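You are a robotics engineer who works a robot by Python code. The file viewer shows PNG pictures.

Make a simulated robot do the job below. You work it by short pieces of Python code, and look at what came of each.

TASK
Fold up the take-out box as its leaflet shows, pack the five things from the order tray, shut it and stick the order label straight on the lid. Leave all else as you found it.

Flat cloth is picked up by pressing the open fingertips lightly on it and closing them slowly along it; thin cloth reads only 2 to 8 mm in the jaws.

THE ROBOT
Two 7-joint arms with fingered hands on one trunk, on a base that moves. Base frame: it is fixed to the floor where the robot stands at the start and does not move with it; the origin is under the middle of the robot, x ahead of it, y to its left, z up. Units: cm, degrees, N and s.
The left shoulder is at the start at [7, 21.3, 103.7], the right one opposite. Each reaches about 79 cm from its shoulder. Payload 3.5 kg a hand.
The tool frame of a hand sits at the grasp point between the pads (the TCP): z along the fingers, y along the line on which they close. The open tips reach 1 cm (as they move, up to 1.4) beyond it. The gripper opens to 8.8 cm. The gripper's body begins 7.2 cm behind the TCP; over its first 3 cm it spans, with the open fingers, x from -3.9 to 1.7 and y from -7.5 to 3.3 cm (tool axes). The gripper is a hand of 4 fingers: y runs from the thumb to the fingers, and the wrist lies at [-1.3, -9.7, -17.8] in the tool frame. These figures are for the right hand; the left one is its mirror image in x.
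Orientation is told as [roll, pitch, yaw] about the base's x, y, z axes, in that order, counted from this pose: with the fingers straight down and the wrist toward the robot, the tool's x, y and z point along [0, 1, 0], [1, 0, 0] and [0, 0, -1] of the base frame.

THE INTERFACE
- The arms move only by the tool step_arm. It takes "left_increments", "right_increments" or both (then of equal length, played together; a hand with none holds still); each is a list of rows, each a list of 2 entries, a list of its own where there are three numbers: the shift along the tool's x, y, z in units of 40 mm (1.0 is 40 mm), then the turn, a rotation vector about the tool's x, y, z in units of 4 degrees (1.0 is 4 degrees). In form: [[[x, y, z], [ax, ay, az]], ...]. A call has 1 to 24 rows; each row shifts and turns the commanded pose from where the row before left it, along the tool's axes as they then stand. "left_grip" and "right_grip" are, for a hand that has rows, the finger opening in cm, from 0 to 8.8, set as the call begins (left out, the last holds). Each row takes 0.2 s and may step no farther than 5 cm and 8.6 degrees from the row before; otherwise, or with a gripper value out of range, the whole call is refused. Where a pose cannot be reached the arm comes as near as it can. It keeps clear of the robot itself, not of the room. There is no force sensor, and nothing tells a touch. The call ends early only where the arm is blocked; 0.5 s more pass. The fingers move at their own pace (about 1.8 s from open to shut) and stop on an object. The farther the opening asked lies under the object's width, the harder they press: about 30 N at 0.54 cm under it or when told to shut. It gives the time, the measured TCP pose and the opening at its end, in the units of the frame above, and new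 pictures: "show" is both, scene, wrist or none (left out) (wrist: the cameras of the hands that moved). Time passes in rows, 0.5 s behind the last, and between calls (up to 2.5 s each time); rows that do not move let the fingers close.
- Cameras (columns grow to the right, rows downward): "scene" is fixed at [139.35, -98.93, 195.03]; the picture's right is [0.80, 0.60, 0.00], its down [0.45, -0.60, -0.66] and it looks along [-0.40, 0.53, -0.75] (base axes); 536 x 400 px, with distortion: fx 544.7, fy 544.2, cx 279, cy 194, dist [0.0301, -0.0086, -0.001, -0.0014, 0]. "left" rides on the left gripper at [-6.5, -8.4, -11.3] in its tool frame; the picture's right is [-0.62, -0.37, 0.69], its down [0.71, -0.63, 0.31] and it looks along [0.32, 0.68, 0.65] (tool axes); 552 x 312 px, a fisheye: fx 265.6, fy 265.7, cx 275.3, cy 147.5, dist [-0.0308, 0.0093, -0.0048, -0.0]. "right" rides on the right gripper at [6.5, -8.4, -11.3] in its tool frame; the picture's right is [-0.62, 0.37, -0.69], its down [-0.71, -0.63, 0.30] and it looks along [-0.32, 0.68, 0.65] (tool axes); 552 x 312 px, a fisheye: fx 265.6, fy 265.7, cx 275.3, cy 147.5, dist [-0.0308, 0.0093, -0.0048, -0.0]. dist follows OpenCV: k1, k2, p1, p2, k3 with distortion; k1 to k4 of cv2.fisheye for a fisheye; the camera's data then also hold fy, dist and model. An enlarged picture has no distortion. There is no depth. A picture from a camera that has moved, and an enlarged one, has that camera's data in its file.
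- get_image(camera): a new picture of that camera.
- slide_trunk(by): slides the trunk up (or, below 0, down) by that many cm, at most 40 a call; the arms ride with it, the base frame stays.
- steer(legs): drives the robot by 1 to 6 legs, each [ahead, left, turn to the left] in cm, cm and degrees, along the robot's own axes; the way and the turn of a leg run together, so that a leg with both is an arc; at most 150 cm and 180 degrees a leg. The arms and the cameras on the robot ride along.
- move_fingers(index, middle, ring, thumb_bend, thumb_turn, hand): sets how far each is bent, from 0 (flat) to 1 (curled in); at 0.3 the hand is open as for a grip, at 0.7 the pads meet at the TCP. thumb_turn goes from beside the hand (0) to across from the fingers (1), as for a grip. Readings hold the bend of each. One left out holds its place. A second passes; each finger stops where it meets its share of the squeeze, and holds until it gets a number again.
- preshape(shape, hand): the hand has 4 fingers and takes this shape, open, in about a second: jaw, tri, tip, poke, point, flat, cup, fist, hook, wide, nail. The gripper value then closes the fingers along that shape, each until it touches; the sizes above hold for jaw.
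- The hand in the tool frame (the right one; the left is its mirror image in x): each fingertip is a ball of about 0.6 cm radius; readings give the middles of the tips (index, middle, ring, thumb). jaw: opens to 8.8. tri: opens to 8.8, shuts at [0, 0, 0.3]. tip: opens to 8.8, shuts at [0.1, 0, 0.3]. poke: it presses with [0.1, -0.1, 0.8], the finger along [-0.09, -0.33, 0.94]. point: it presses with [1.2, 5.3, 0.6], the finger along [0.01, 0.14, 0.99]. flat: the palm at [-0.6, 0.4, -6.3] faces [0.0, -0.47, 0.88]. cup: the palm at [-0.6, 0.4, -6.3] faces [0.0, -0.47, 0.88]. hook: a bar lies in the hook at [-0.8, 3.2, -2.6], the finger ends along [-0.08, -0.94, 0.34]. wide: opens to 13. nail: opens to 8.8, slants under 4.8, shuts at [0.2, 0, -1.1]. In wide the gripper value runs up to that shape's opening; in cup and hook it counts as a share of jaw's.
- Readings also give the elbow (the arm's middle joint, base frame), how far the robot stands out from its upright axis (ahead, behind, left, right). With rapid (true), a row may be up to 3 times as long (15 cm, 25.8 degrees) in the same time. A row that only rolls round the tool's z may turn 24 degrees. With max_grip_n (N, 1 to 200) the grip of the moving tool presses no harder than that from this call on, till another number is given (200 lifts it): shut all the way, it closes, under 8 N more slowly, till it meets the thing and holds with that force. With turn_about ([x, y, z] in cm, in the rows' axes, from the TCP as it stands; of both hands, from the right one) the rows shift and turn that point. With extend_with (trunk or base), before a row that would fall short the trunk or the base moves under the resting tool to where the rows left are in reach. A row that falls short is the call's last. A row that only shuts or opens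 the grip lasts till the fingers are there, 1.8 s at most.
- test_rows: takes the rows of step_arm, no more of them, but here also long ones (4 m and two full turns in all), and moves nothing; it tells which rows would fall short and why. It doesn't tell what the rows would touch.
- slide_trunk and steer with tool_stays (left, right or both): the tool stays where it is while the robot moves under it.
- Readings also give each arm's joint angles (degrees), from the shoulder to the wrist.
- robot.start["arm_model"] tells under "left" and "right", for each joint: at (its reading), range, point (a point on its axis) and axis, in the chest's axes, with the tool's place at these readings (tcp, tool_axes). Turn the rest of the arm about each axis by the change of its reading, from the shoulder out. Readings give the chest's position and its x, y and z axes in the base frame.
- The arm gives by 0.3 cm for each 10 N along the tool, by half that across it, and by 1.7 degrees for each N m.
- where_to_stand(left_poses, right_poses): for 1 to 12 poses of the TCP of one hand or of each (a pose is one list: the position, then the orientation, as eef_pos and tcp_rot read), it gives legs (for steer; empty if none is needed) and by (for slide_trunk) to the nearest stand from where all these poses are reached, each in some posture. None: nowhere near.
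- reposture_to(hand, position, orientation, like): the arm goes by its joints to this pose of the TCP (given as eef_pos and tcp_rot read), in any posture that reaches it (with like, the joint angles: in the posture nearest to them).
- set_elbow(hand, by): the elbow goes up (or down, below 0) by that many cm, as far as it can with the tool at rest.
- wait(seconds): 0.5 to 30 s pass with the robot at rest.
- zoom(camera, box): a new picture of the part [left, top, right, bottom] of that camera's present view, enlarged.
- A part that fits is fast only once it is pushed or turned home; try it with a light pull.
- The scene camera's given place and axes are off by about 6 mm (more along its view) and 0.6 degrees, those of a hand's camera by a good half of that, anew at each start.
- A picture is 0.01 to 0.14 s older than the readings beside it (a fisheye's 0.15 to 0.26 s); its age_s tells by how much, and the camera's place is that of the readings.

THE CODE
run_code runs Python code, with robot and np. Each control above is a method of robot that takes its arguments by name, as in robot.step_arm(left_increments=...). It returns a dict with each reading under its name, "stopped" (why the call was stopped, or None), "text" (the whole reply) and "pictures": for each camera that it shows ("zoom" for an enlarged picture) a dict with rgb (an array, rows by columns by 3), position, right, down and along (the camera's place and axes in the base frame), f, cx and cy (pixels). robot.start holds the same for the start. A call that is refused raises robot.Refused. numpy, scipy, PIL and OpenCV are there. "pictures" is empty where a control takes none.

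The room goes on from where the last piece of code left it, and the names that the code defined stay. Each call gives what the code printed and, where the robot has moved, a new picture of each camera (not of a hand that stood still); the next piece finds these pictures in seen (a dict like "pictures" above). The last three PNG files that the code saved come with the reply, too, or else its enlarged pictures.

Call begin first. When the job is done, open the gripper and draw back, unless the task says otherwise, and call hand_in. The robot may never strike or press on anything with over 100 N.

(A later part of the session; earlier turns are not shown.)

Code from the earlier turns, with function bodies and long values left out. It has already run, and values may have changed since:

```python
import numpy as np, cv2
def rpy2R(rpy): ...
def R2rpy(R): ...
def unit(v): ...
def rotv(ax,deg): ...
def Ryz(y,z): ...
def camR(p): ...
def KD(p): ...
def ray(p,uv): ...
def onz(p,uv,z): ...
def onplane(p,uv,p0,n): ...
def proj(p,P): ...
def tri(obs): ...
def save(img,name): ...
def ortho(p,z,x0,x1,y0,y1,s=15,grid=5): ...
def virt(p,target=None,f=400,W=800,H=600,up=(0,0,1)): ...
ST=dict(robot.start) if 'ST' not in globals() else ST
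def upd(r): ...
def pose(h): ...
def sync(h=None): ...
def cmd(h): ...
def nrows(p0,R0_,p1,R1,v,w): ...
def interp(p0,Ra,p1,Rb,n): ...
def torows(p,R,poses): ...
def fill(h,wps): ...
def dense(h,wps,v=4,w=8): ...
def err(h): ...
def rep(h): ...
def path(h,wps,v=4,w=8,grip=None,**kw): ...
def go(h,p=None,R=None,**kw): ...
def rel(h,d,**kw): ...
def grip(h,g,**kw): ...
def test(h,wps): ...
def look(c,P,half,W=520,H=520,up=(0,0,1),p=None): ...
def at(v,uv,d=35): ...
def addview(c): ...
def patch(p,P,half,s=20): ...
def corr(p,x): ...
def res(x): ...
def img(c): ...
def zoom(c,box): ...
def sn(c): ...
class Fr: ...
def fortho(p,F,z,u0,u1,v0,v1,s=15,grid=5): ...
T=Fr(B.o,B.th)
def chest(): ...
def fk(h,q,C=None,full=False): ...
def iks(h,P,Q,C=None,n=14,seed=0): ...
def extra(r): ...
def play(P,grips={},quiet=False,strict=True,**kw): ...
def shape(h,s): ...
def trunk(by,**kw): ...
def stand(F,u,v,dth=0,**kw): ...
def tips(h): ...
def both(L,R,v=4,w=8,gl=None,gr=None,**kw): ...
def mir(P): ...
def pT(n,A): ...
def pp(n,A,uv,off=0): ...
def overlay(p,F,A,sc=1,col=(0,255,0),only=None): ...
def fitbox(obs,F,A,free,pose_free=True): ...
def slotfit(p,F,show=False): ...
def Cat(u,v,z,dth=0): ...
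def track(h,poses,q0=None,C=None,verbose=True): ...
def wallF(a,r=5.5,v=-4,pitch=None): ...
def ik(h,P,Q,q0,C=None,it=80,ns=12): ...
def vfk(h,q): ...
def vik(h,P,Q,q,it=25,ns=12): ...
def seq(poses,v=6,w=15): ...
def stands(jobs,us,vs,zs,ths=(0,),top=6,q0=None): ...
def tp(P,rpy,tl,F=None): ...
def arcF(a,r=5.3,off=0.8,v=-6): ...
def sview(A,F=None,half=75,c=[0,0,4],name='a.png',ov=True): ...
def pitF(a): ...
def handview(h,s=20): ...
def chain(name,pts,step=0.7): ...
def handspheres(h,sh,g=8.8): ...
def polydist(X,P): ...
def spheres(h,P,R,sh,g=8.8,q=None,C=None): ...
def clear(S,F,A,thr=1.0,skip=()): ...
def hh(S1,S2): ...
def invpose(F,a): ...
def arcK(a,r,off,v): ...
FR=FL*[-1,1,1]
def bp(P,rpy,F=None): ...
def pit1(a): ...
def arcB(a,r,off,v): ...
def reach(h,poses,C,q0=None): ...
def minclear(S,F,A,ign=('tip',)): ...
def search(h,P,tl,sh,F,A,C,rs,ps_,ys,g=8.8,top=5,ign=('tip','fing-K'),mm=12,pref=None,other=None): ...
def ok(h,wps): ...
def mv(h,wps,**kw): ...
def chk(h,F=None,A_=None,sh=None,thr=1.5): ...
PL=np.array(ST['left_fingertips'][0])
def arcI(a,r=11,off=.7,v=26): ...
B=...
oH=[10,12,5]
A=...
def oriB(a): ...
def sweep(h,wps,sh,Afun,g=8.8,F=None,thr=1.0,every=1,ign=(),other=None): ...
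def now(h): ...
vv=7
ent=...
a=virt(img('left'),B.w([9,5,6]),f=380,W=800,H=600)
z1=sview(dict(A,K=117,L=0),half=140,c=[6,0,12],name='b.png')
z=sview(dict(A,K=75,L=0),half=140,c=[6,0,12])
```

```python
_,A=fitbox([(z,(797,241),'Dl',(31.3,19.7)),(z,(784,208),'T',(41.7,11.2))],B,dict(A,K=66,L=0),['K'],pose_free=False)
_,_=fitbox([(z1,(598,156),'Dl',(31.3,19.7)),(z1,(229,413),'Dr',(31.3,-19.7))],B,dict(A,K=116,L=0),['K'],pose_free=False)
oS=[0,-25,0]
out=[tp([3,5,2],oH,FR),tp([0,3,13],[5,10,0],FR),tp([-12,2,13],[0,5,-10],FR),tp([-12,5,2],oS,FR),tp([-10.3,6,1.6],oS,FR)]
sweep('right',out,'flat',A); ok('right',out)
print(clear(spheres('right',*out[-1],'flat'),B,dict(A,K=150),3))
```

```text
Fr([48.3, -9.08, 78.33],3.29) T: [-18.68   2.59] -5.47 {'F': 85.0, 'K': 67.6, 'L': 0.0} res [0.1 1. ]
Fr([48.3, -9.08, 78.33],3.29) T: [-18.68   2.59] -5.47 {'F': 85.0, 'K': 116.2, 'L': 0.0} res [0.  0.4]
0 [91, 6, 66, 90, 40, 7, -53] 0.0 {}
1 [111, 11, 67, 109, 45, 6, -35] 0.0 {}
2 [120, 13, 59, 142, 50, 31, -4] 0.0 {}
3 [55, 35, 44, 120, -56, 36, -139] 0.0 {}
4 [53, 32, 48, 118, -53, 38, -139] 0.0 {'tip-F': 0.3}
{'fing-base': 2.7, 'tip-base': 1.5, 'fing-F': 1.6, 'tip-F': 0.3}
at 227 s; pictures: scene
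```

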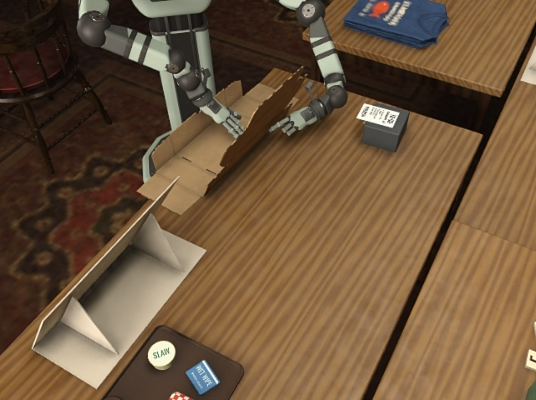

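```python
mv('right',out[:1],v=1.5,quiet=True); mv('right',out[1:],v=3); print(B.l(tips('right')))
def rr(a): return np.interp(a,[65,120,150],[6.9,6.2,6.2])
mv('left',[tp(arcB(a,rr(a),.85,vv),oriB(a),PL) for a in range(66,121,6)],v=1,w=4)
rep('right'); z1=sview(dict(A,K=117,L=0),half=140,c=[6,0,12],name='b.png')
```

```text
right pos [30.39, -3.07, 75.01] rot [-0.4, -25.2, 3.3] open 0.0 err [-0.    0.18 -0.11] [-0.4 -0.2 -0.2] J [52, 31, 48, 117, -55, 38, -140] t 232.3
[[-11.1    8.04   2.05]
 [-10.13   6.11   1.89]
 [-10.95   4.37   2.12]
 [-14.92  10.43   2.25]]
left pos [56.11, 3.06, 82.83] rot [-22.9, -11.7, -95.8] open 0.0 err [ 0.04 -0.08  0.15] [-0.6 -0.   0.3] J [104, 42, 10, 82, -37, -36, -65] t 234.6
right pos [30.33, -2.94, 75.01] rot [0.1, -25.6, 3.1] open 0.0 err [-0.06  0.31 -0.11] [ 0.1 -0.6 -0.2] J [52, 31, 48, 117, -56, 38, -140] t 234.6
at 235 s; pictures: scene, right, left, b.png
```

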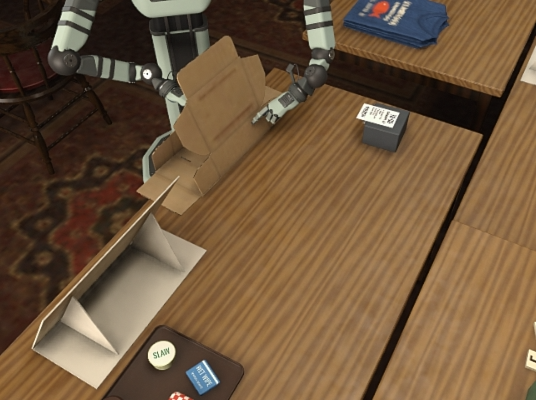

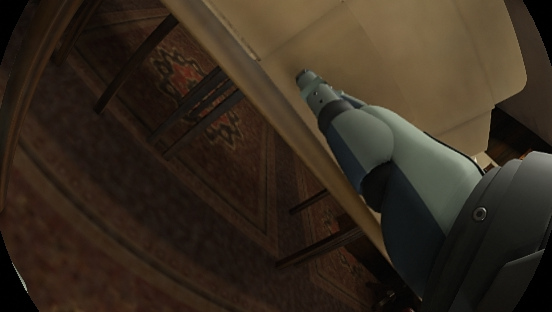

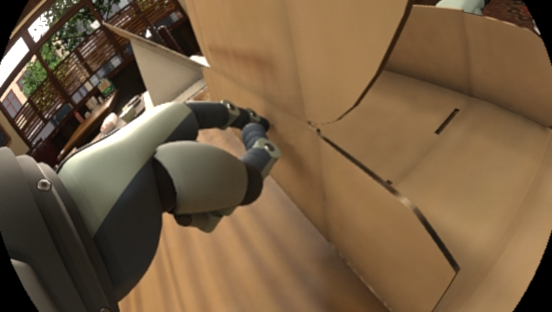

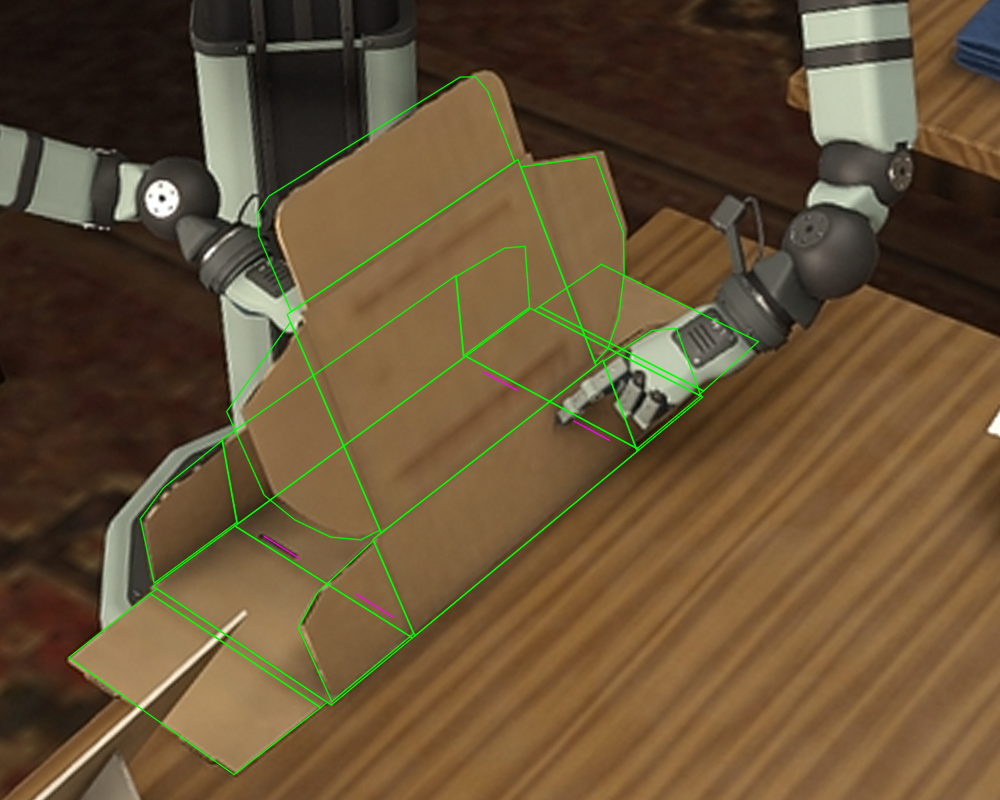

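```python
mv('left',[tp(arcB(a,rr(a),.85,vv),oriB(a),PL) for a in range(124,149,4)],v=1,w=4)
rep('right'); z1=sview(dict(A,K=143,L=0),half=140,c=[6,0,12],name='b.png')
mv('left',[tp(arcB(a,6.3,.85,vv),oriB(a),PL) for a in list(range(140,71,-8))],v=1,w=4)
upd(robot.wait(seconds=1))
z=sview(dict(A,K=87,L=0),half=140,c=[6,0,12])
```

```text
left pos [53.91, 2.87, 81.88] rot [-20.2, -6.0, -96.3] open 0.0 err [ 0.2  -0.25  0.39] [-1.   0.3  0.4] J [109, 36, 5, 90, -32, -28, -68] t 236.5
right pos [30.32, -2.91, 75.01] rot [0.1, -25.7, 3.1] open 0.0 err [-0.07  0.34 -0.11] [ 0.1 -0.7 -0.2] J [52, 31, 48, 117, -56, 37, -140] t 236.5
left pos [60.34, 2.82, 81.61] rot [-31.7, -24.0, -92.2] open 0.0 err [ 0.02 -0.18  0.03] [ 0.1  0.1 -0.2] J [70, 46, 49, 47, -48, -62, -53] t 238.8
at 240 s; pictures: scene, left, b.png, a.png
```

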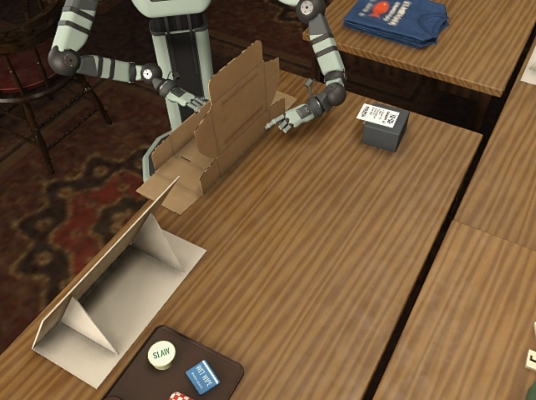

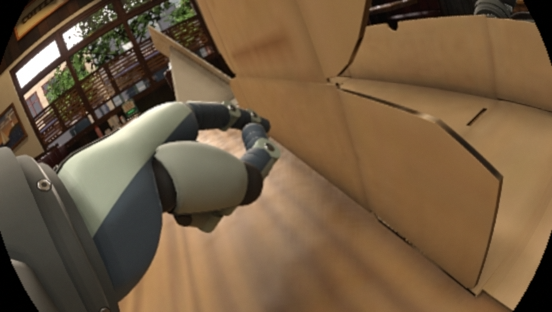

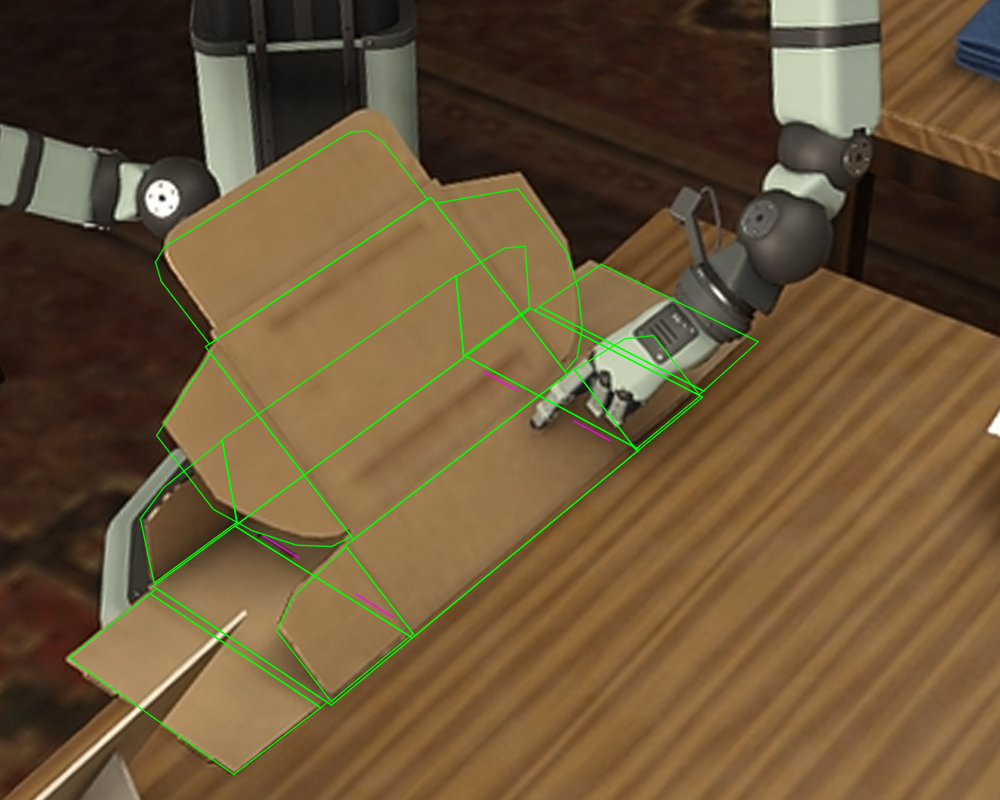

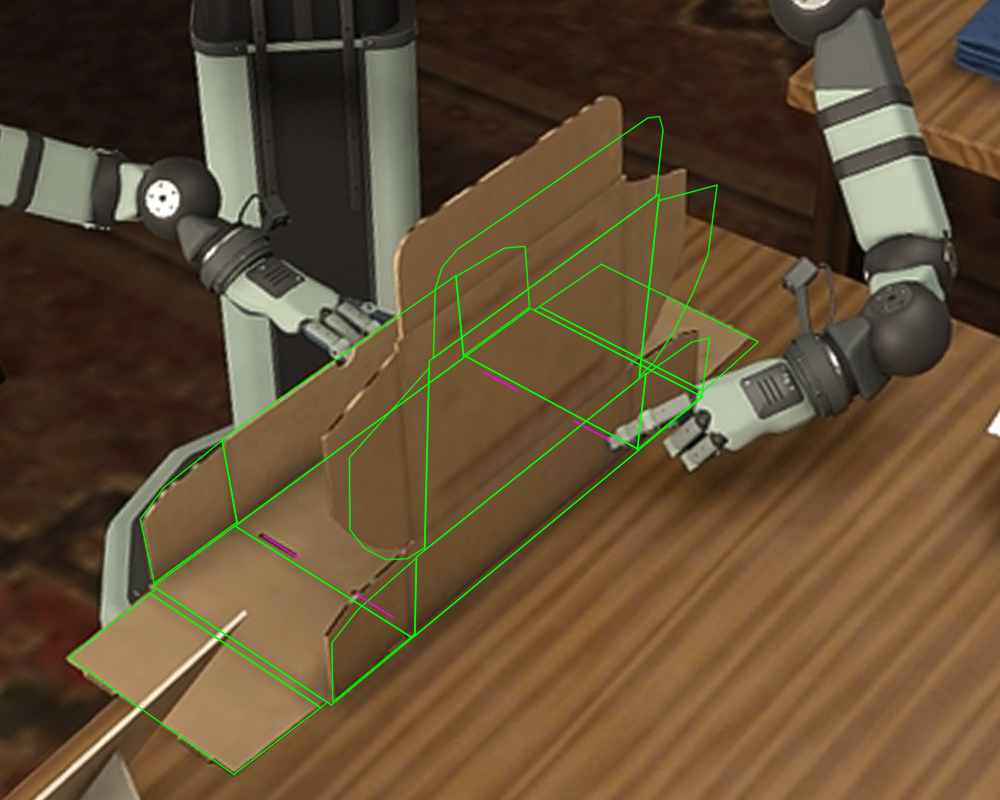

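```python
B,A=fitbox([(z,(686,170),'Dl',(31.3,19.7)),(z,(323,437),'Dr',(31.3,-19.7)),(z,(327,637),'Kr',(15.35,-21.55)),(z,(696,332),'Kl',(15.35,21.55)),(z,(278,545),'base',(-4.73,-12.68)),(z,(757,342),'Il',(8.3,30.45)),(z,(233,773),'Ir',(8.3,-30.45)),(z,(67,658),'Ir',(-8.3,-30.45))],B,dict(A,K=92,L=0),['K','L'])
def earP(n,a,r=6.2,z=4.3,off=.85,A_=None):
    A_=dict(A_ or A); A_[n]=a; s=1 if n[1]=='l' else -1; u=(9+z)*(1 if n[0]=='K' else -1)
    return pp(n,A_,(u,s*(13.05+r)),-off)
def earN(n,a):
    return unit(earP(n,a,off=0)-earP(n,a,off=1))
Cn=chest()
hold=tp([1,-3,0.4],[5,12,0],FR); Sh=spheres('right',*hold,'flat'); print(clear(Sh,B,A,1.5),reach('right',[hold],Cn))
for a in(-5,45,90,140):
    n=earN('Kl',a); print(a,earP('Kl',a))
    search('left',earP('Kl',a),PL,'point',B,dict(A,Kl=a),Cn,(-30,-15,0,15),(-45,-30,-15,0),range(-120,-29,15),ign=('tip','fing-Kl'),pref=lambda R:6*(R@unit([0,-.3,1]))@n,top=4,other=Sh)
```

```text
Fr([48.1, -9.07, 78.33],3.67) T: [-18.88   2.63] -5.1 {'F': 85.0, 'K': 93.1, 'L': 0.2} res [0.2 0.7 0.6 0.7 0.4 0.9 0.3 0.3]
{'fing-base': 1.0, 'tip-base': -0.1, 'palm-F': 0.9, 'thumb-F': 0.4, 'fing-table': 1.5, 'tip-table': 0.4} (array([33.35]), array([[ 95.73,  10.35,  53.87,  92.1 ,  31.89,   6.95, -52.55]]))
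-5 [10.15 19.15  4.37]
    27.1 ((-30, 0, -120), 33, 1.9, 'ttip-Kl')
    26.6 ((-15, -15, -120), 37, 1.6, 'ttip-Kl')
    26.4 ((-30, -15, -120), 25, 2.1, 'ttip-Kl')
    26.0 ((-30, -15, -105), 36, 1.4, 'ttip-Kl')
45 [ 4.99 18.04  4.09]
    27.5 ((-30, -15, -60), 29, 1.6, 'ttip-Kl')
    27.5 ((-30, -15, -75), 40, 2.2, 'ttip-Kl')
    27.5 ((-30, -30, -105), 39, 1.8, 'fing-Sl')
    27.2 ((-15, -30, -90), 43, 2.4, 'fing-Il')
90 [ 2.57 13.9   3.95]
    26.9 ((15, -30, -120), 41, 1.7, 'fing-Dl')
    26.6 ((15, -30, -105), 35, 2.8, 'thumb-Sl')
    26.6 ((-15, -30, -75), 32, 2.2, 'fing-Sl')
    26.4 ((0, -30, -90), 32, 2.9, 'thumb-Sl')
140 [4.14 8.85 4.04]
    24.9 ((-15, -30, -60), 28, 1.7, 'cam-Fl')
    24.3 ((0, -30, -75), 28, 1.5, 'fing-K')
    22.7 ((-30, -30, -60), 36, 1.4, 'fing-K')
    21.8 ((-30, -15, -45), 22, 2.5, 'palm-Dl')
at 240 s; pictures: none, as the robot has not moved
```

```python
oH=[5,14,0]
hin=[tp([-13,3,3],oS,FR),tp([-12,0,13],[0,5,-10],FR),tp([1,-3,14],oH,FR),tp([2.5,-3,2],oH,FR)]
sweep('right',hin,'flat',A); mv('right',hin,v=3); mv('right',[tp([2.5,-3,-0.6],oH,FR)],v=1)
oL=[0,-40,-45]
lo=[tp([13,14,6],oriB(75),PL),tp([12,27,9],[-25,-22,-90],PL),tp([3,25,16],[-10,-30,-70],PL),tp([2,16,25],oL,PL),tp([5,8,27],oL,PL)]
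sweep('left',lo,'point',A,other=now('right')); ok('left',lo+[tp([19,8,25],oL,PL)])
```

```text
0 [55, 43, 48, 123, -49, 32, -139] 0.0 {}
1 [120, 19, 56, 141, 47, 30, -13] 0.0 {}
2 [116, 12, 59, 100, 41, -8, -42] 0.0 {}
3 [98, 7, 55, 88, 35, 1, -50] 0.0 {}
right pos [41.87, -11.31, 81.24] rot [5.1, 13.8, 3.3] open 0.0 err [-0.23  0.19  0.01] [ 0.1 -0.2 -0.4] J [100, 6, 53, 90, 33, 2, -48] t 243.9
right pos [42.15, -11.57, 78.9] rot [4.9, 12.4, 3.1] open 0.0 err [ 0.05 -0.07  0.27] [-0.  -1.6 -0.5] J [97, 6, 51, 88, 30, 4, -50] t 245.0
0 [68, 57, 55, 53, -38, -68, -65] 0.0 {}
1 [120, 78, 0, 80, -31, -60, -82] 0.0 {}
2 [147, 59, -63, 134, -70, -12, -107] 0.0 {}
3 [32, 75, 71, 142, -82, 10, -151] 9.0 {}
4 [53, 55, 88, 142, -82, 64, -170] 5.2 {}
left hand would fall short: row 4, 5, 6 (row 4: joint 4 at its end (1 is at the shoulder); short by 10.4 cm and 26.0 degrees; another posture of the arm reaches the last pose; with extend_with the robot looks for a place from which the rows are in reach)
at 245 s; pictures: scene, right
```

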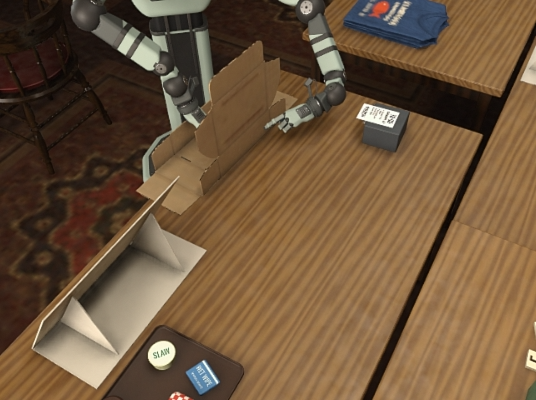

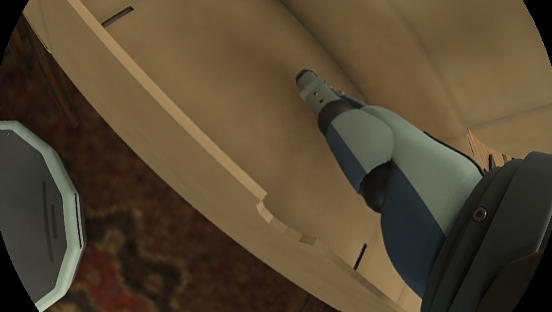

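```python
Sh=now('right'); Cn=chest()
for P,AA in(([6.5,7,23.5],A),([17,7,22],dict(A,K=80,L=-17))):
    print(P); search('left',P,PL,'point',B,AA,Cn,(-15,0,15,30),(-45,-30,-15,0),range(-105,-29,15),ign=('tip',),top=5,other=Sh)
```

```text
[6.5, 7, 23.5]
    14.4 ((30, 0, -30), 18, 0.9, 'fing-L')
    13.2 ((30, 0, -45), 14, 0.9, 'fing-T')
    11.8 ((15, 0, -30), 16, 0.7, 'fing-L')
    5.2 ((0, -30, -90), 21, -0.1, 'fing-L')
    1.1 ((0, -45, -90), 24, -0.6, 'thumb-Dl')
[17, 7, 22]
    16.4 ((30, 0, -45), 28, 0.8, 'fing-L')
    15.2 ((30, 0, -60), 24, 0.8, 'fing-L')
    14.8 ((30, -15, -45), 19, 0.9, 'fing-L')
    14.4 ((30, 0, -30), 25, 0.7, 'fing-L')
    14.4 ((15, -15, -30), 21, 0.8, 'fing-L')
at 245 s; pictures: none, as the robot has not moved
```

```python
def oriE(a): return [np.interp(a,[0,45,90,145],[-30,-25,-10,-8]),np.interp(a,[0,45,90],[-15,-25,-30]),np.interp(a,[0,45,90,145],[-105,-95,-80,-62])]
aa=list(range(0,146,10))+[145]
wp=[tp(earP('Kl',-5,off=2.5),oriE(0),PL)]+[tp(earP('Kl',a),oriE(a),PL) for a in aa]
sweep('left',wp[:1]+wp[1::3],'point',lambda i:dict(A,Kl=0 if i<2 else aa[::3][i-1]),other=Sh,ign=('tip-Kl',),thr=1.2)
ok('left',wp)
```

```text
0 [80, 57, 37, 55, -34, -73, -71] 0.0 {}
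1 [87, 58, 28, 64, -35, -67, -73] 0.0 {'fing-Kl': 0.6}
2 [91, 64, 21, 80, -37, -52, -81] 0.0 {'fing-Kl': 0.7}
3 [94, 69, 17, 97, -36, -32, -93] 0.0 {'fing-Kl': 0.7}
4 [86, 71, 22, 112, -43, -6, -107] 0.0 {'fing-Kl': 0.7}
5 [76, 67, 32, 117, -48, 11, -110] 0.0 {'fing-Kl': 0.6}
6 [70, 63, 39, 118, -52, 24, -112] 0.0 {'cam-Fl': 0.8, 'fing-Kl': 0.5}
at 245 s; pictures: scene
```

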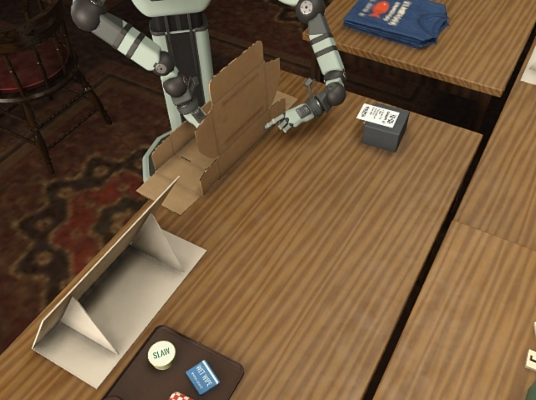

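```python
def wview(h,A_,c=[0,0,4],f=420,name='a.png',F=None,ov=True):
    F=F or B; a=virt(img(h),F.w(c),f=f,W=900,H=700); save(overlay(a,F,A_) if ov else a['rgb'],name); return a
mv('left',wp[:1],v=2.5); mv('left',wp[1:11],v=1.2,w=5)
rep('right'); a=wview('left',dict(A,Kl=88),c=[4,10,4],name='b.png')
mv('left',wp[11:],v=1.2,w=5); a1=wview('left',dict(A,Kl=140),c=[4,10,4],name='c.png')
mv('left',[tp(earP('Kl',a),oriE(a),PL) for a in range(130,59,-10)],v=1.5,w=5)
a=wview('left',dict(A,Kl=88),c=[4,10,4])
```

```text
left pos [60.63, 15.11, 81.13] rot [-29.8, -15.2, -101.4] open 0.0 err [ 0.09 -0.12  0.23] [-0.2 -0.1 -0. ] J [75, 54, 38, 47, -53, -74, -56] t 247.2
left pos [49.71, 9.37, 79.71] rot [-9.7, -30.1, -76.3] open 0.0 err [-0.09 -0.11  0.2 ] [-0.  -0.3  0.2] J [95, 53, -4, 111, -67, 2, -100] t 252.5
right pos [42.2, -11.54, 78.99] rot [4.9, 11.9, 3.2] open 0.0 err [ 0.1  -0.04  0.36] [ 0.  -2.1 -0.4] J [98, 6, 51, 89, 30, 4, -50] t 252.5
left pos [50.77, 3.89, 79.76] rot [-8.0, -30.2, -58.6] open 0.0 err [ 0.08 -0.09  0.11] [-0.2 -0.1 -0.3] J [85, 48, 12, 118, -70, 30, -106] t 254.4
left pos [51.62, 12.55, 79.55] rot [-20.0, -27.0, -86.2] open 8.06 err [ 0.03  0.02 -0.12] [-0.3 -0.   0.1] J [97, 53, -6, 94, -66, -23, -81] t 257.3
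at 257 s; pictures: scene, left, b.png, c.png, a.png
```

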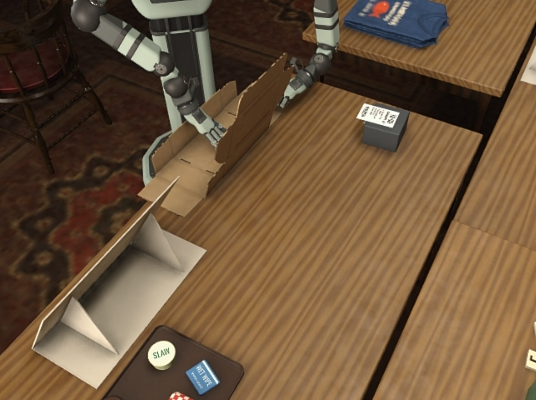

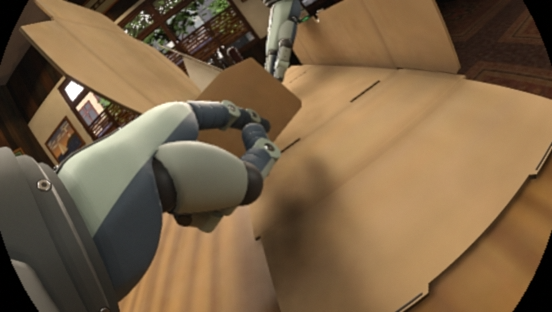

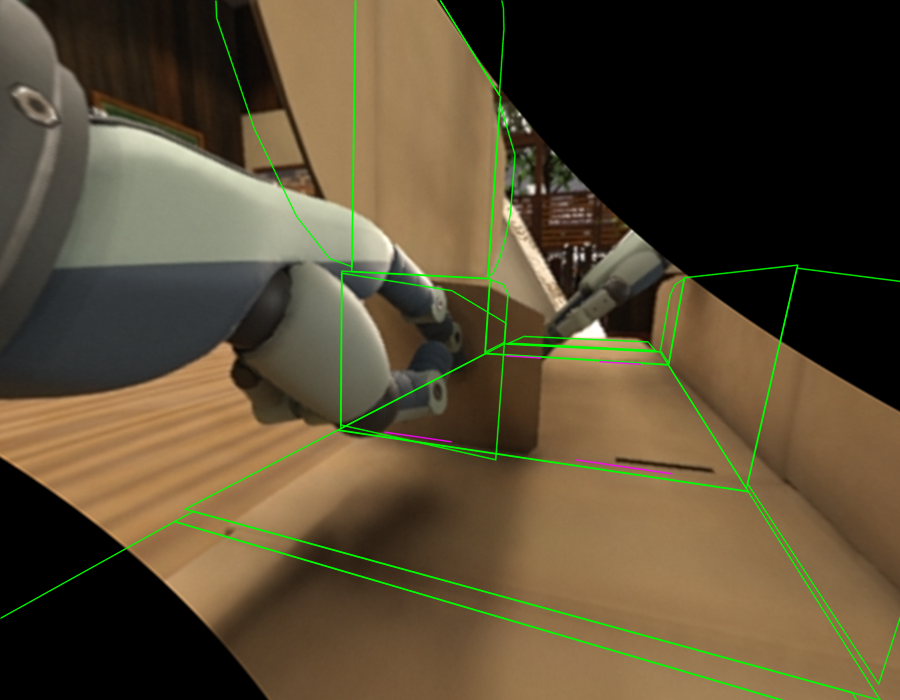

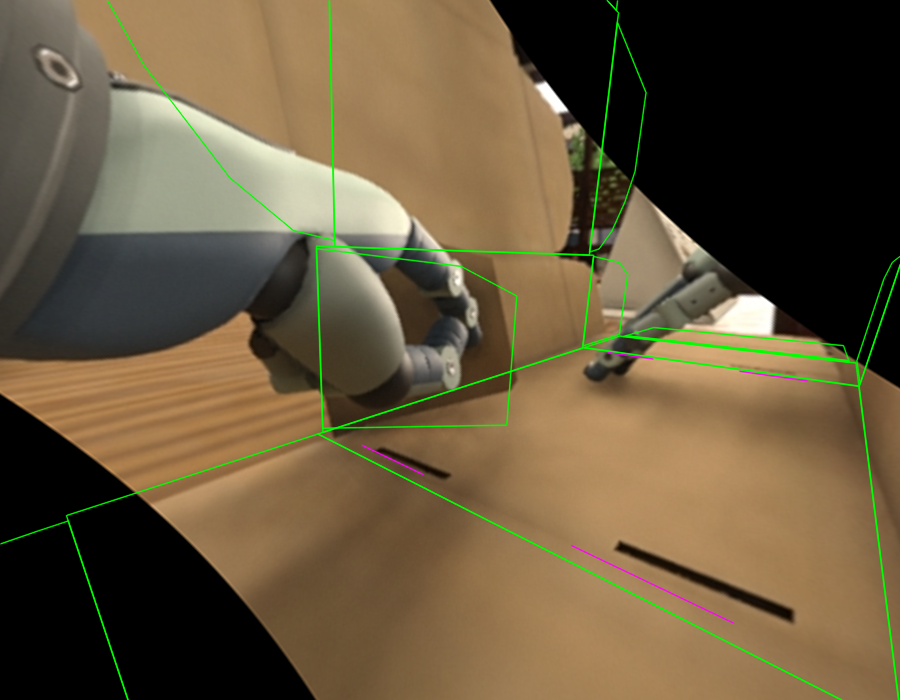

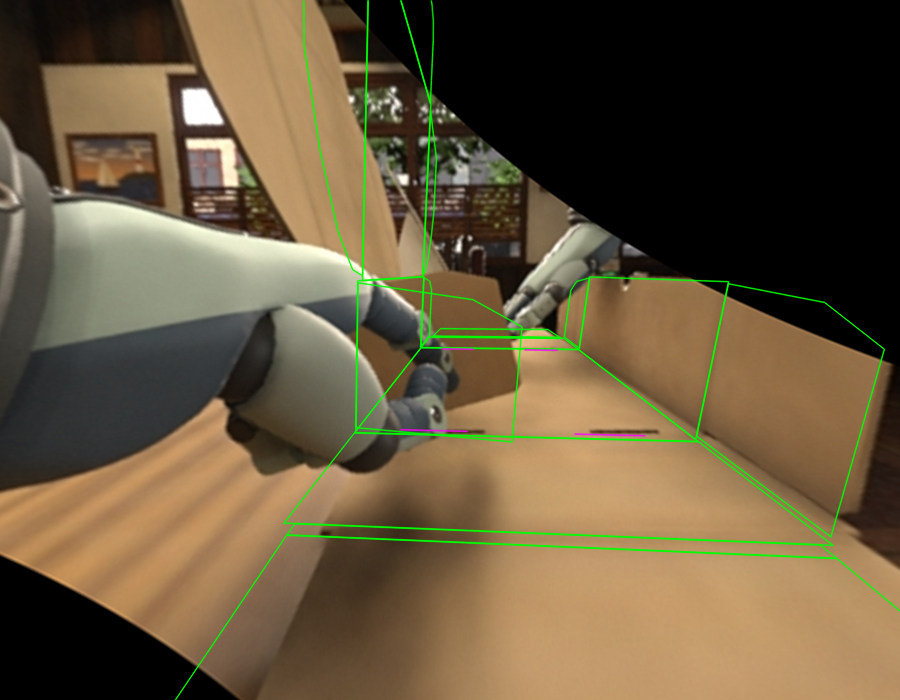

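```python
mv('left',[tp([3,26,9],[-15,-20,-85],PL),tp([0,30,14],[-5,0,-75],PL)],v=3)
z=sview(dict(A,K=78,Kl=88),half=140,c=[6,0,12],name='b.png')
a=wview('left',dict(A,K=78,Kl=88),c=[2,10,4],f=700)
```

```text
left hand would fall short: row 2 (row 2: joint 4 at its end (1 is at the shoulder); short by 0.9 cm and 3.0 degrees; the last pose is in reach with the trunk moved by 5.0 cm; with extend_with the robot looks for a place from which the rows are in reach)
Traceback (most recent call last):
  File "code69", line 2, in <module>
    mv('left',[tp([3,26,9],[-15,-20,-85],PL),tp([0,30,14],[-5,0,-75],PL)],v=3)
    ~~^^^^^^^^^^^^^^^^^^^^^^^^^^^^^^^^^^^^^^^^^^^^^^^^^^^^^^^^^^^^^^^^^^^^^^^^
  File "code48", line 9, in mv
    if not ok(h,wps): raise RuntimeError('not in reach; nothing moved')
                      ^^^^^^^^^^^^^^^^^^^^^^^^^^^^^^^^^^^^^^^^^^^^^^^^^
RuntimeError: not in reach; nothing moved
at 257 s; pictures: scene
```

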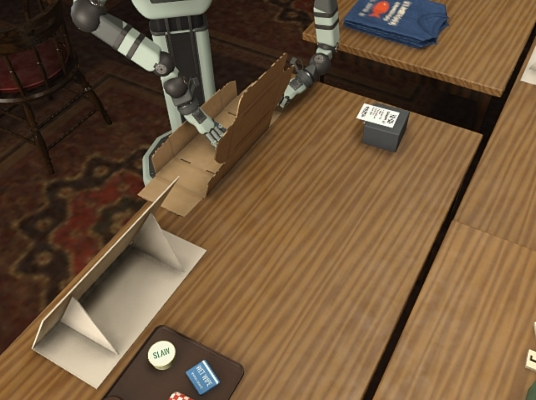

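```python
mv('left',[tp([3,25,8],[-15,-15,-90],PL),tp([3,26,10],[-10,-5,-90],PL)],v=3)
z=sview(dict(A,K=78,Kl=88),half=140,c=[6,0,12],name='b.png')
a=wview('left',dict(A,K=78,Kl=88),c=[0,10,4],f=700)
```

```text
left pos [50.05, 22.12, 87.73] rot [-9.9, -4.9, -86.2] open 8.06 err [-0.14 -0.15  0.06] [ 0.1 -0.1  0.1] J [132, 33, -51, 124, -62, -16, -90] t 259.0
at 259 s; pictures: scene, left, b.png, a.png
```

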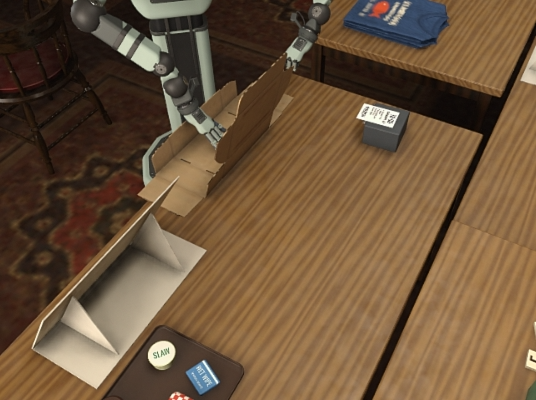

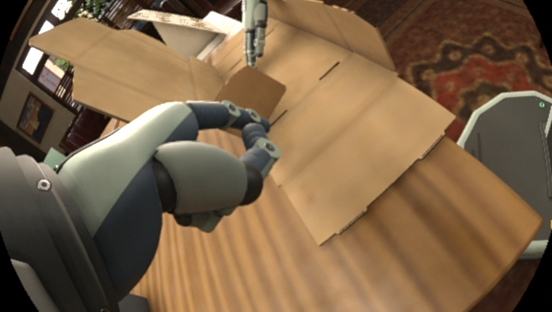

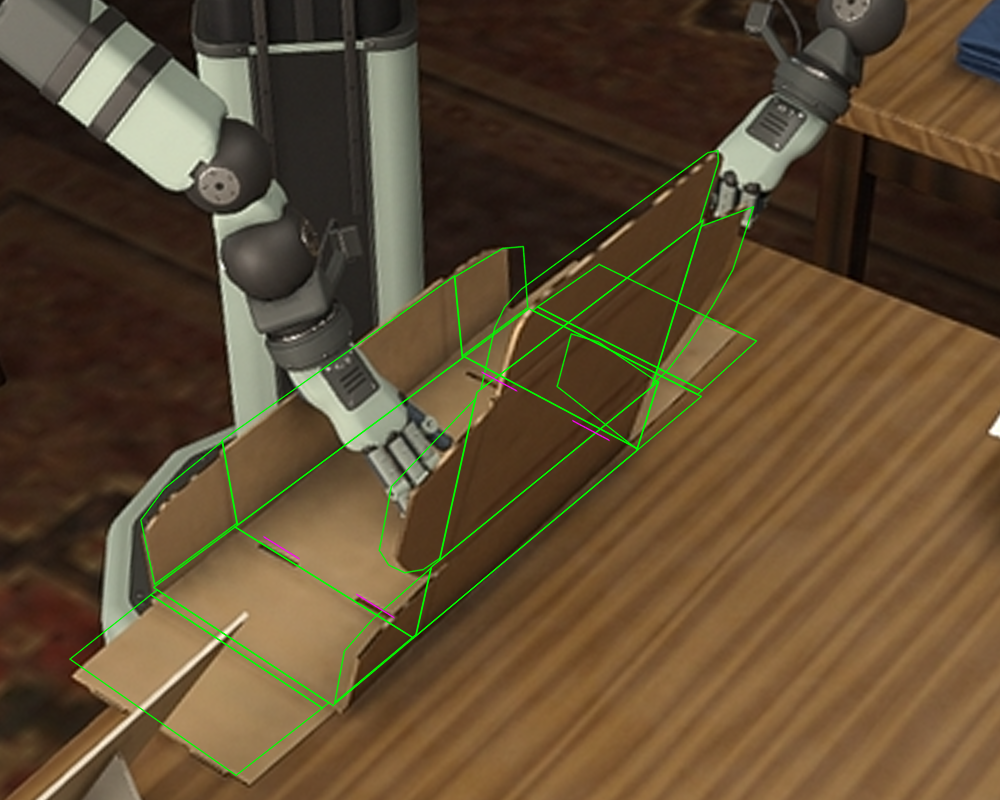

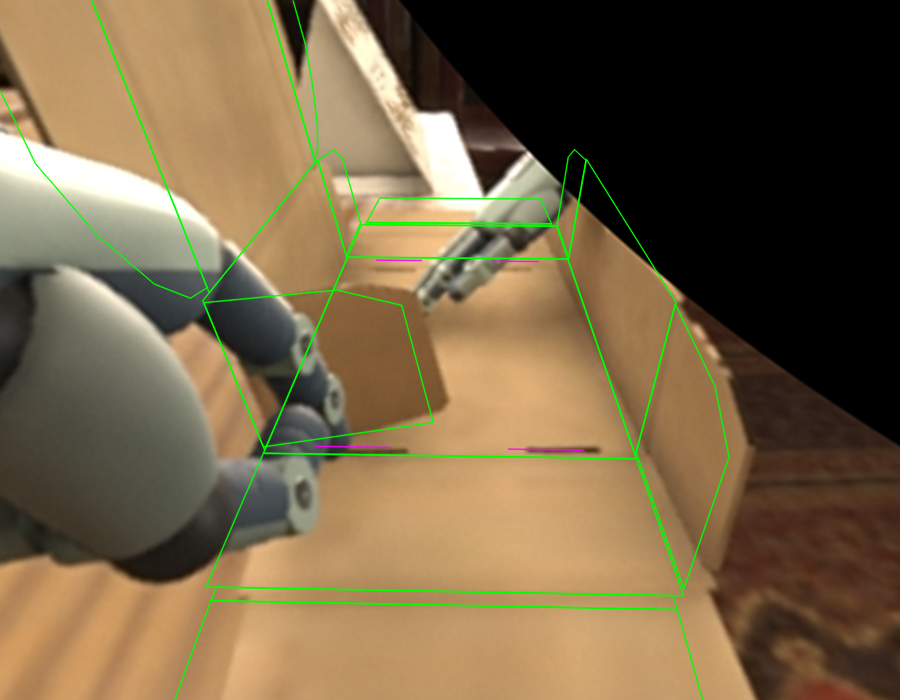

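```python
B,A=fitbox([(z,(72,676),'Ir',(-8.3,-30.45)),(z,(249,785),'Ir',(8.3,-30.45)),(z,(278,555),'base',(-4.73,-12.68)),(z,(508,249),'Fl',(-15.35,21.55)),(z,(147,531),'Fr',(-15.35,-21.55)),(z,(359,656),'Kr',(15.35,-21.55)),(z,(412,497),'Dr',(31.3,-19.7)),(a,(563,450),'base',(-4.73,12.68)),(a,(447,404),'Kl',(9.2,21.55)),(a,(416,292),'Kl',(15.35,21.55))],B,dict(A,K=77,Kl=90),['F','K','Kl'])
z0=sview(A,half=140,c=[6,0,12],name='b.png')
upd(robot.wait(seconds=30))
z=sview(A,half=140,c=[6,0,12],name='a.png')
```

```text
Fr([47.84, -9.06, 78.33],6.28) T: [-19.14   2.68] -2.49 {'F': 88.1, 'K': 76.4, 'L': 0.2, 'Kl': 96.2} res [2.  1.5 1.4 1.3 0.5 0.7 1.5 2.3 1.1 1. ]
at 289 s; pictures: scene, b.png, a.png
```

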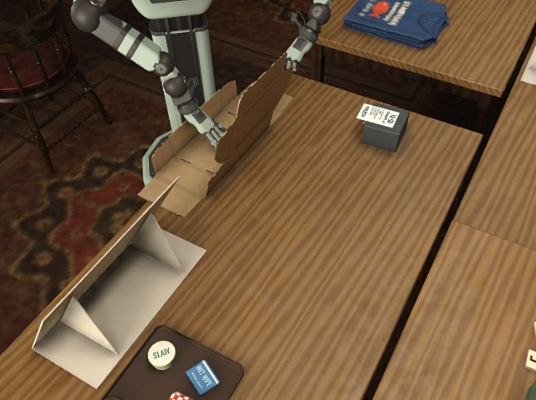

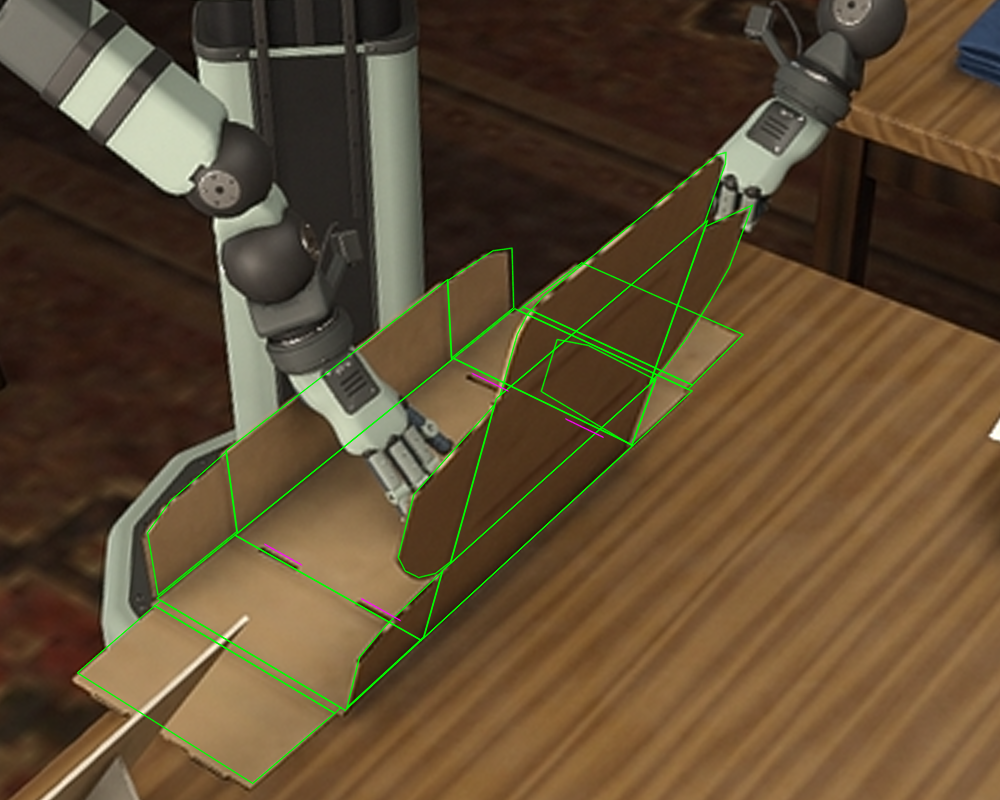

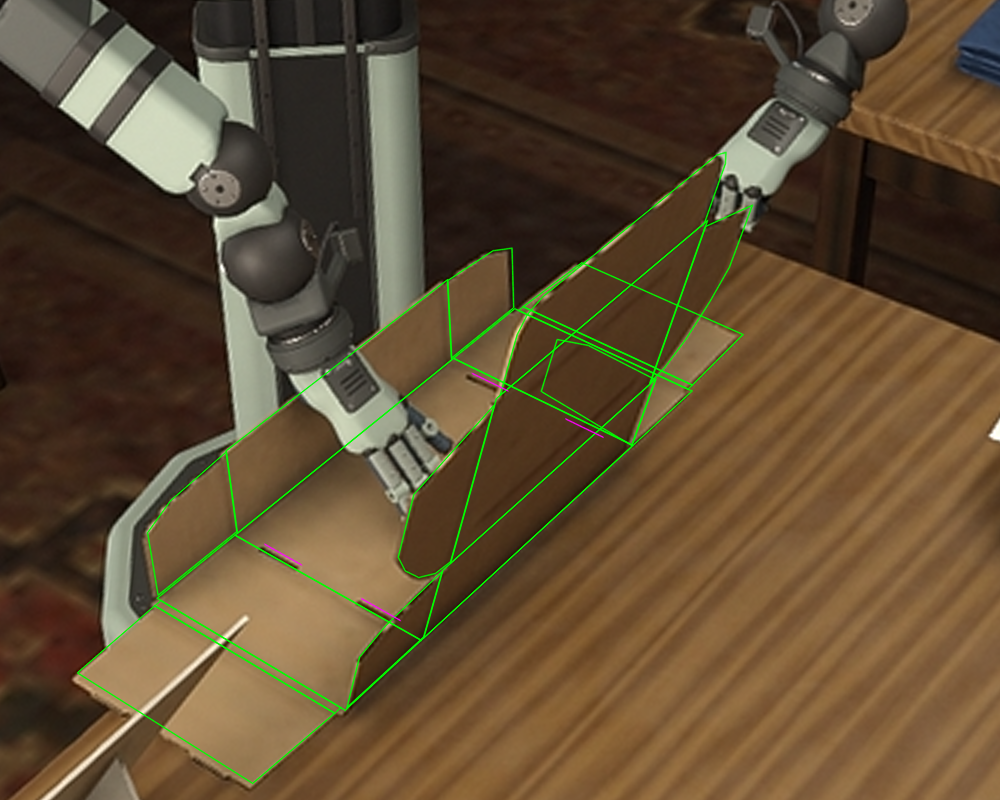

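```python
Sh=now('right')
for Cn in(chest(),Cat(-64,33,120,-40)):
  for a in(-5,45,90,138):
    n=earN('Fl',a); print(a,earP('Fl',a))
    search('left',earP('Fl',a),PL,'point',B,dict(A,Fl=a),Cn,(-15,0,15,30),(-30,-15,0),range(-135,-14,15),ign=('tip','fing-Fl'),pref=lambda R:6*(R@unit([0,-.3,1]))@n,top=3,other=Sh)
```

```text
-5 [-10.53  19.15   4.25]
    18.9 ((-15, -30, -135), 41, 1.2, 'ttip-Fl')
    17.9 ((-15, -15, -135), 30, 1.0, 'ttip-Fl')
    15.7 ((0, -30, -135), 31, 0.8, 'ttip-Fl')
45 [-5.36 18.04  4.42]
    24.8 ((15, -30, -120), 24, 1.9, 'ttip-Fl')
    24.6 ((30, -30, -135), 20, 1.7, 'ttip-Fl')
    24.2 ((-15, -30, -105), 32, 1.6, 'ttip-Fl')
90 [-2.95 13.9   4.5 ]
    27.0 ((30, -30, -135), 27, 2.4, 'cam-table')
    27.0 ((15, -30, -135), 40, 1.8, 'fing-Kl')
    26.7 ((15, -30, -120), 29, 3, '')
138 [-4.37  9.01  4.46]
    23.9 ((-15, -30, -75), 20, 1.7, 'ttip-Fl')
    22.8 ((0, -30, -90), 19, 1.6, 'fing-Kl')
    21.6 ((15, -30, -105), 21, 1.5, 'fing-Kl')
-5 [-10.53  19.15   4.25]
    19.9 ((-15, -30, -60), 23, 1.4, 'ttip-Fl')
    18.9 ((-15, -30, -135), 43, 1.2, 'ttip-Fl')
    18.5 ((0, -30, -75), 22, 1.2, 'ttip-Fl')
45 [-5.36 18.04  4.42]
    27.8 ((30, -30, -135), 35, 1.7, 'ttip-Fl')
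    27.6 ((30, -30, -120), 29, 2.3, 'ttip-Fl')
    27.5 ((30, -15, -135), 29, 1.6, 'ttip-Fl')
90 [-2.95 13.9   4.5 ]
    27.7 ((30, -30, -135), 36, 2.4, 'cam-table')
    27.3 ((30, -30, -120), 35, 2.4, 'cam-table')
    27.0 ((15, -30, -135), 39, 1.8, 'fing-Kl')
138 [-4.37  9.01  4.46]
    27.0 ((-15, -30, -75), 39, 1.7, 'ttip-Fl')
    26.4 ((-15, -15, -75), 33, 1.6, 'ttip-Fl')
    26.1 ((0, -30, -90), 39, 1.6, 'fing-Kl')
at 289 s; pictures: none, as the robot has not moved
```

```python
rel('right',[0,0,4],v=1.5,quiet=True)
trunk(5,tool_stays='both'); stand(T,-64,33,-40,tool_stays='both'); rep('left'); rep('right')
mv('right',[tp([2.5,-2,2],oH,FR),tp([2.5,-2,-0.7],oH,FR)],v=1.2)
def oriF(a): return [np.interp(a,[0,45,90,140],[0,5,5,-5]),-29,np.interp(a,[0,45,90,140],[-72,-90,-95,-88])]
aa=list(range(0,141,10))
wp=[tp([-3,27,11],[0,-15,-85],PL),tp([-12,25,9],oriF(0),PL),tp(earP('Fl',-3,off=2.5),oriF(0),PL)]+[tp(earP('Fl',a),oriF(a),PL) for a in aa]
sweep('left',wp[:3]+wp[3::2],'point',lambda i:dict(A,Fl=0 if i<4 else aa[::2][i-3]),other=now('right'),ign=('tip-Fl',),thr=1.0)
ok('left',wp)
```

```text
[] None [5.37, 17.6, 120.87]
[] None [-1.0, 14.12, -31.2] [-63.87  33.03]
left pos [50.16, 22.12, 87.78] rot [-9.9, -4.8, -86.6] open 8.06 err [0. 0. 0.] [0. 0. 0.] J [118, 35, -29, 99, -55, -22, -79] t 295.3
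right pos [42.05, -11.52, 82.88] rot [4.8, 13.8, 3.7] open 0.0 err [0. 0. 0.] [0. 0. 0.] J [95, 8, 51, 84, 32, 4, -45] t 295.3
right pos [41.86, -10.91, 78.79] rot [4.7, 12.7, 5.8] open 0.0 err [ 0.01 -0.15  0.26] [-0.2 -1.3 -0.4] J [90, 6, 48, 79, 27, 6, -48] t 296.8
0 [128, 52, -35, 126, -52, -5, -112] 0.0 {}
1 [113, 105, -14, 134, -32, -3, -149] 0.0 {}
2 [142, 121, -31, 126, -17, 3, -154] 0.0 {}
3 [145, 119, -30, 124, -16, 2, -150] 0.0 {'fing-Fl': 0.2}
4 [149, 115, -27, 120, -8, -3, -146] 0.0 {'fing-Fl': 0.4}
5 [157, 115, -24, 114, 3, -9, -146] 0.0 {'fing-Fl': 0.5}
6 [164, 118, -24, 110, 12, -11, -147] 0.0 {'fing-Fl': 0.7}
7 [168, 127, -15, 105, 29, -10, -152] 0.0 {'fing-Fl': 0.7}
8 [168, 145, 2, 102, 52, -4, -161] 1.4 {'fing-Fl': 0.7}
9 [168, 145, -3, 105, 44, -1, -157] 1.9 {'fing-Fl': 0.6}
10 [168, 145, -7, 106, 40, 1, -153] 2.4 {'fing-Fl': 0.4}
at 297 s; pictures: scene, right
```

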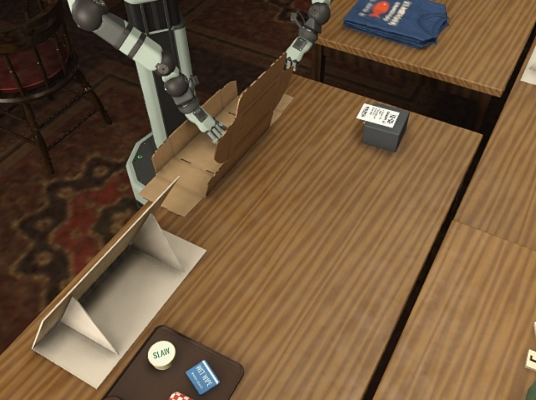

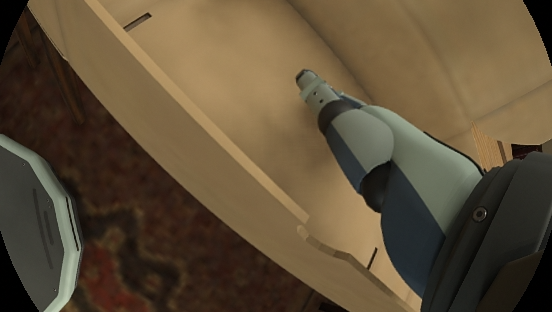

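```python
mv('left',wp[:3],v=2.5,w=6); print(chk('left'),T.l(ST['left_elbow']))
mv('left',wp[3:13],v=1.2,w=5); a1=wview('left',dict(A,Fl=88),c=[-4,10,4],name='b.png')
mv('left',wp[13:],v=1.2,w=5); a1=wview('left',dict(A,Fl=136),c=[-4,10,4],name='c.png')
mv('left',[tp(earP('Fl',a),oriF(a),PL) for a in range(130,69,-10)],v=1.5,w=5)
mv('left',[tp([0,24,9],[0,-10,-90],PL)],v=2.5)
a=wview('left',dict(A,Fl=92),c=[0,10,4],f=700)
```

```text
left pos [32.82, 13.16, 79.94] rot [-0.2, -29.0, -65.3] open 8.06 err [-0.19 -0.05 -0.07] [-0.1  0.2  0.3] J [51, 58, 30, 123, -72, 12, -142] t 300.2
{'fing-Fl': 1.3} [-20.49  55.77  30.09]
left pos [44.35, 8.83, 80.3] rot [5.0, -29.1, -88.5] open 8.06 err [-0.05 -0.2  -0.09] [-0.1 -0.   0.2] J [78, 57, 29, 103, -42, -7, -118] t 304.0
left pos [42.77, 3.74, 80.23] rot [-4.6, -29.1, -81.8] open 0.01 err [-0.07 -0.09  0.06] [-0.  -0.4  0.1] J [76, 51, 35, 102, -39, -2, -108] t 305.5
left pos [43.2, 10.97, 80.51] rot [5.2, -29.1, -86.4] open 8.06 err [-0.13 -0.08  0.14] [-0.1 -0.2  0.2] J [78, 61, 27, 106, -44, -6, -122] t 307.4
left pos [45.69, 19.81, 86.29] rot [0.0, -10.1, -83.6] open 8.06 err [-0.07 -0.18 -0.12] [-0.1 -0.   0.1] J [133, 93, 15, 119, 22, -8, -123] t 308.9
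at 309 s; pictures: scene, left, b.png, c.png, a.png
```

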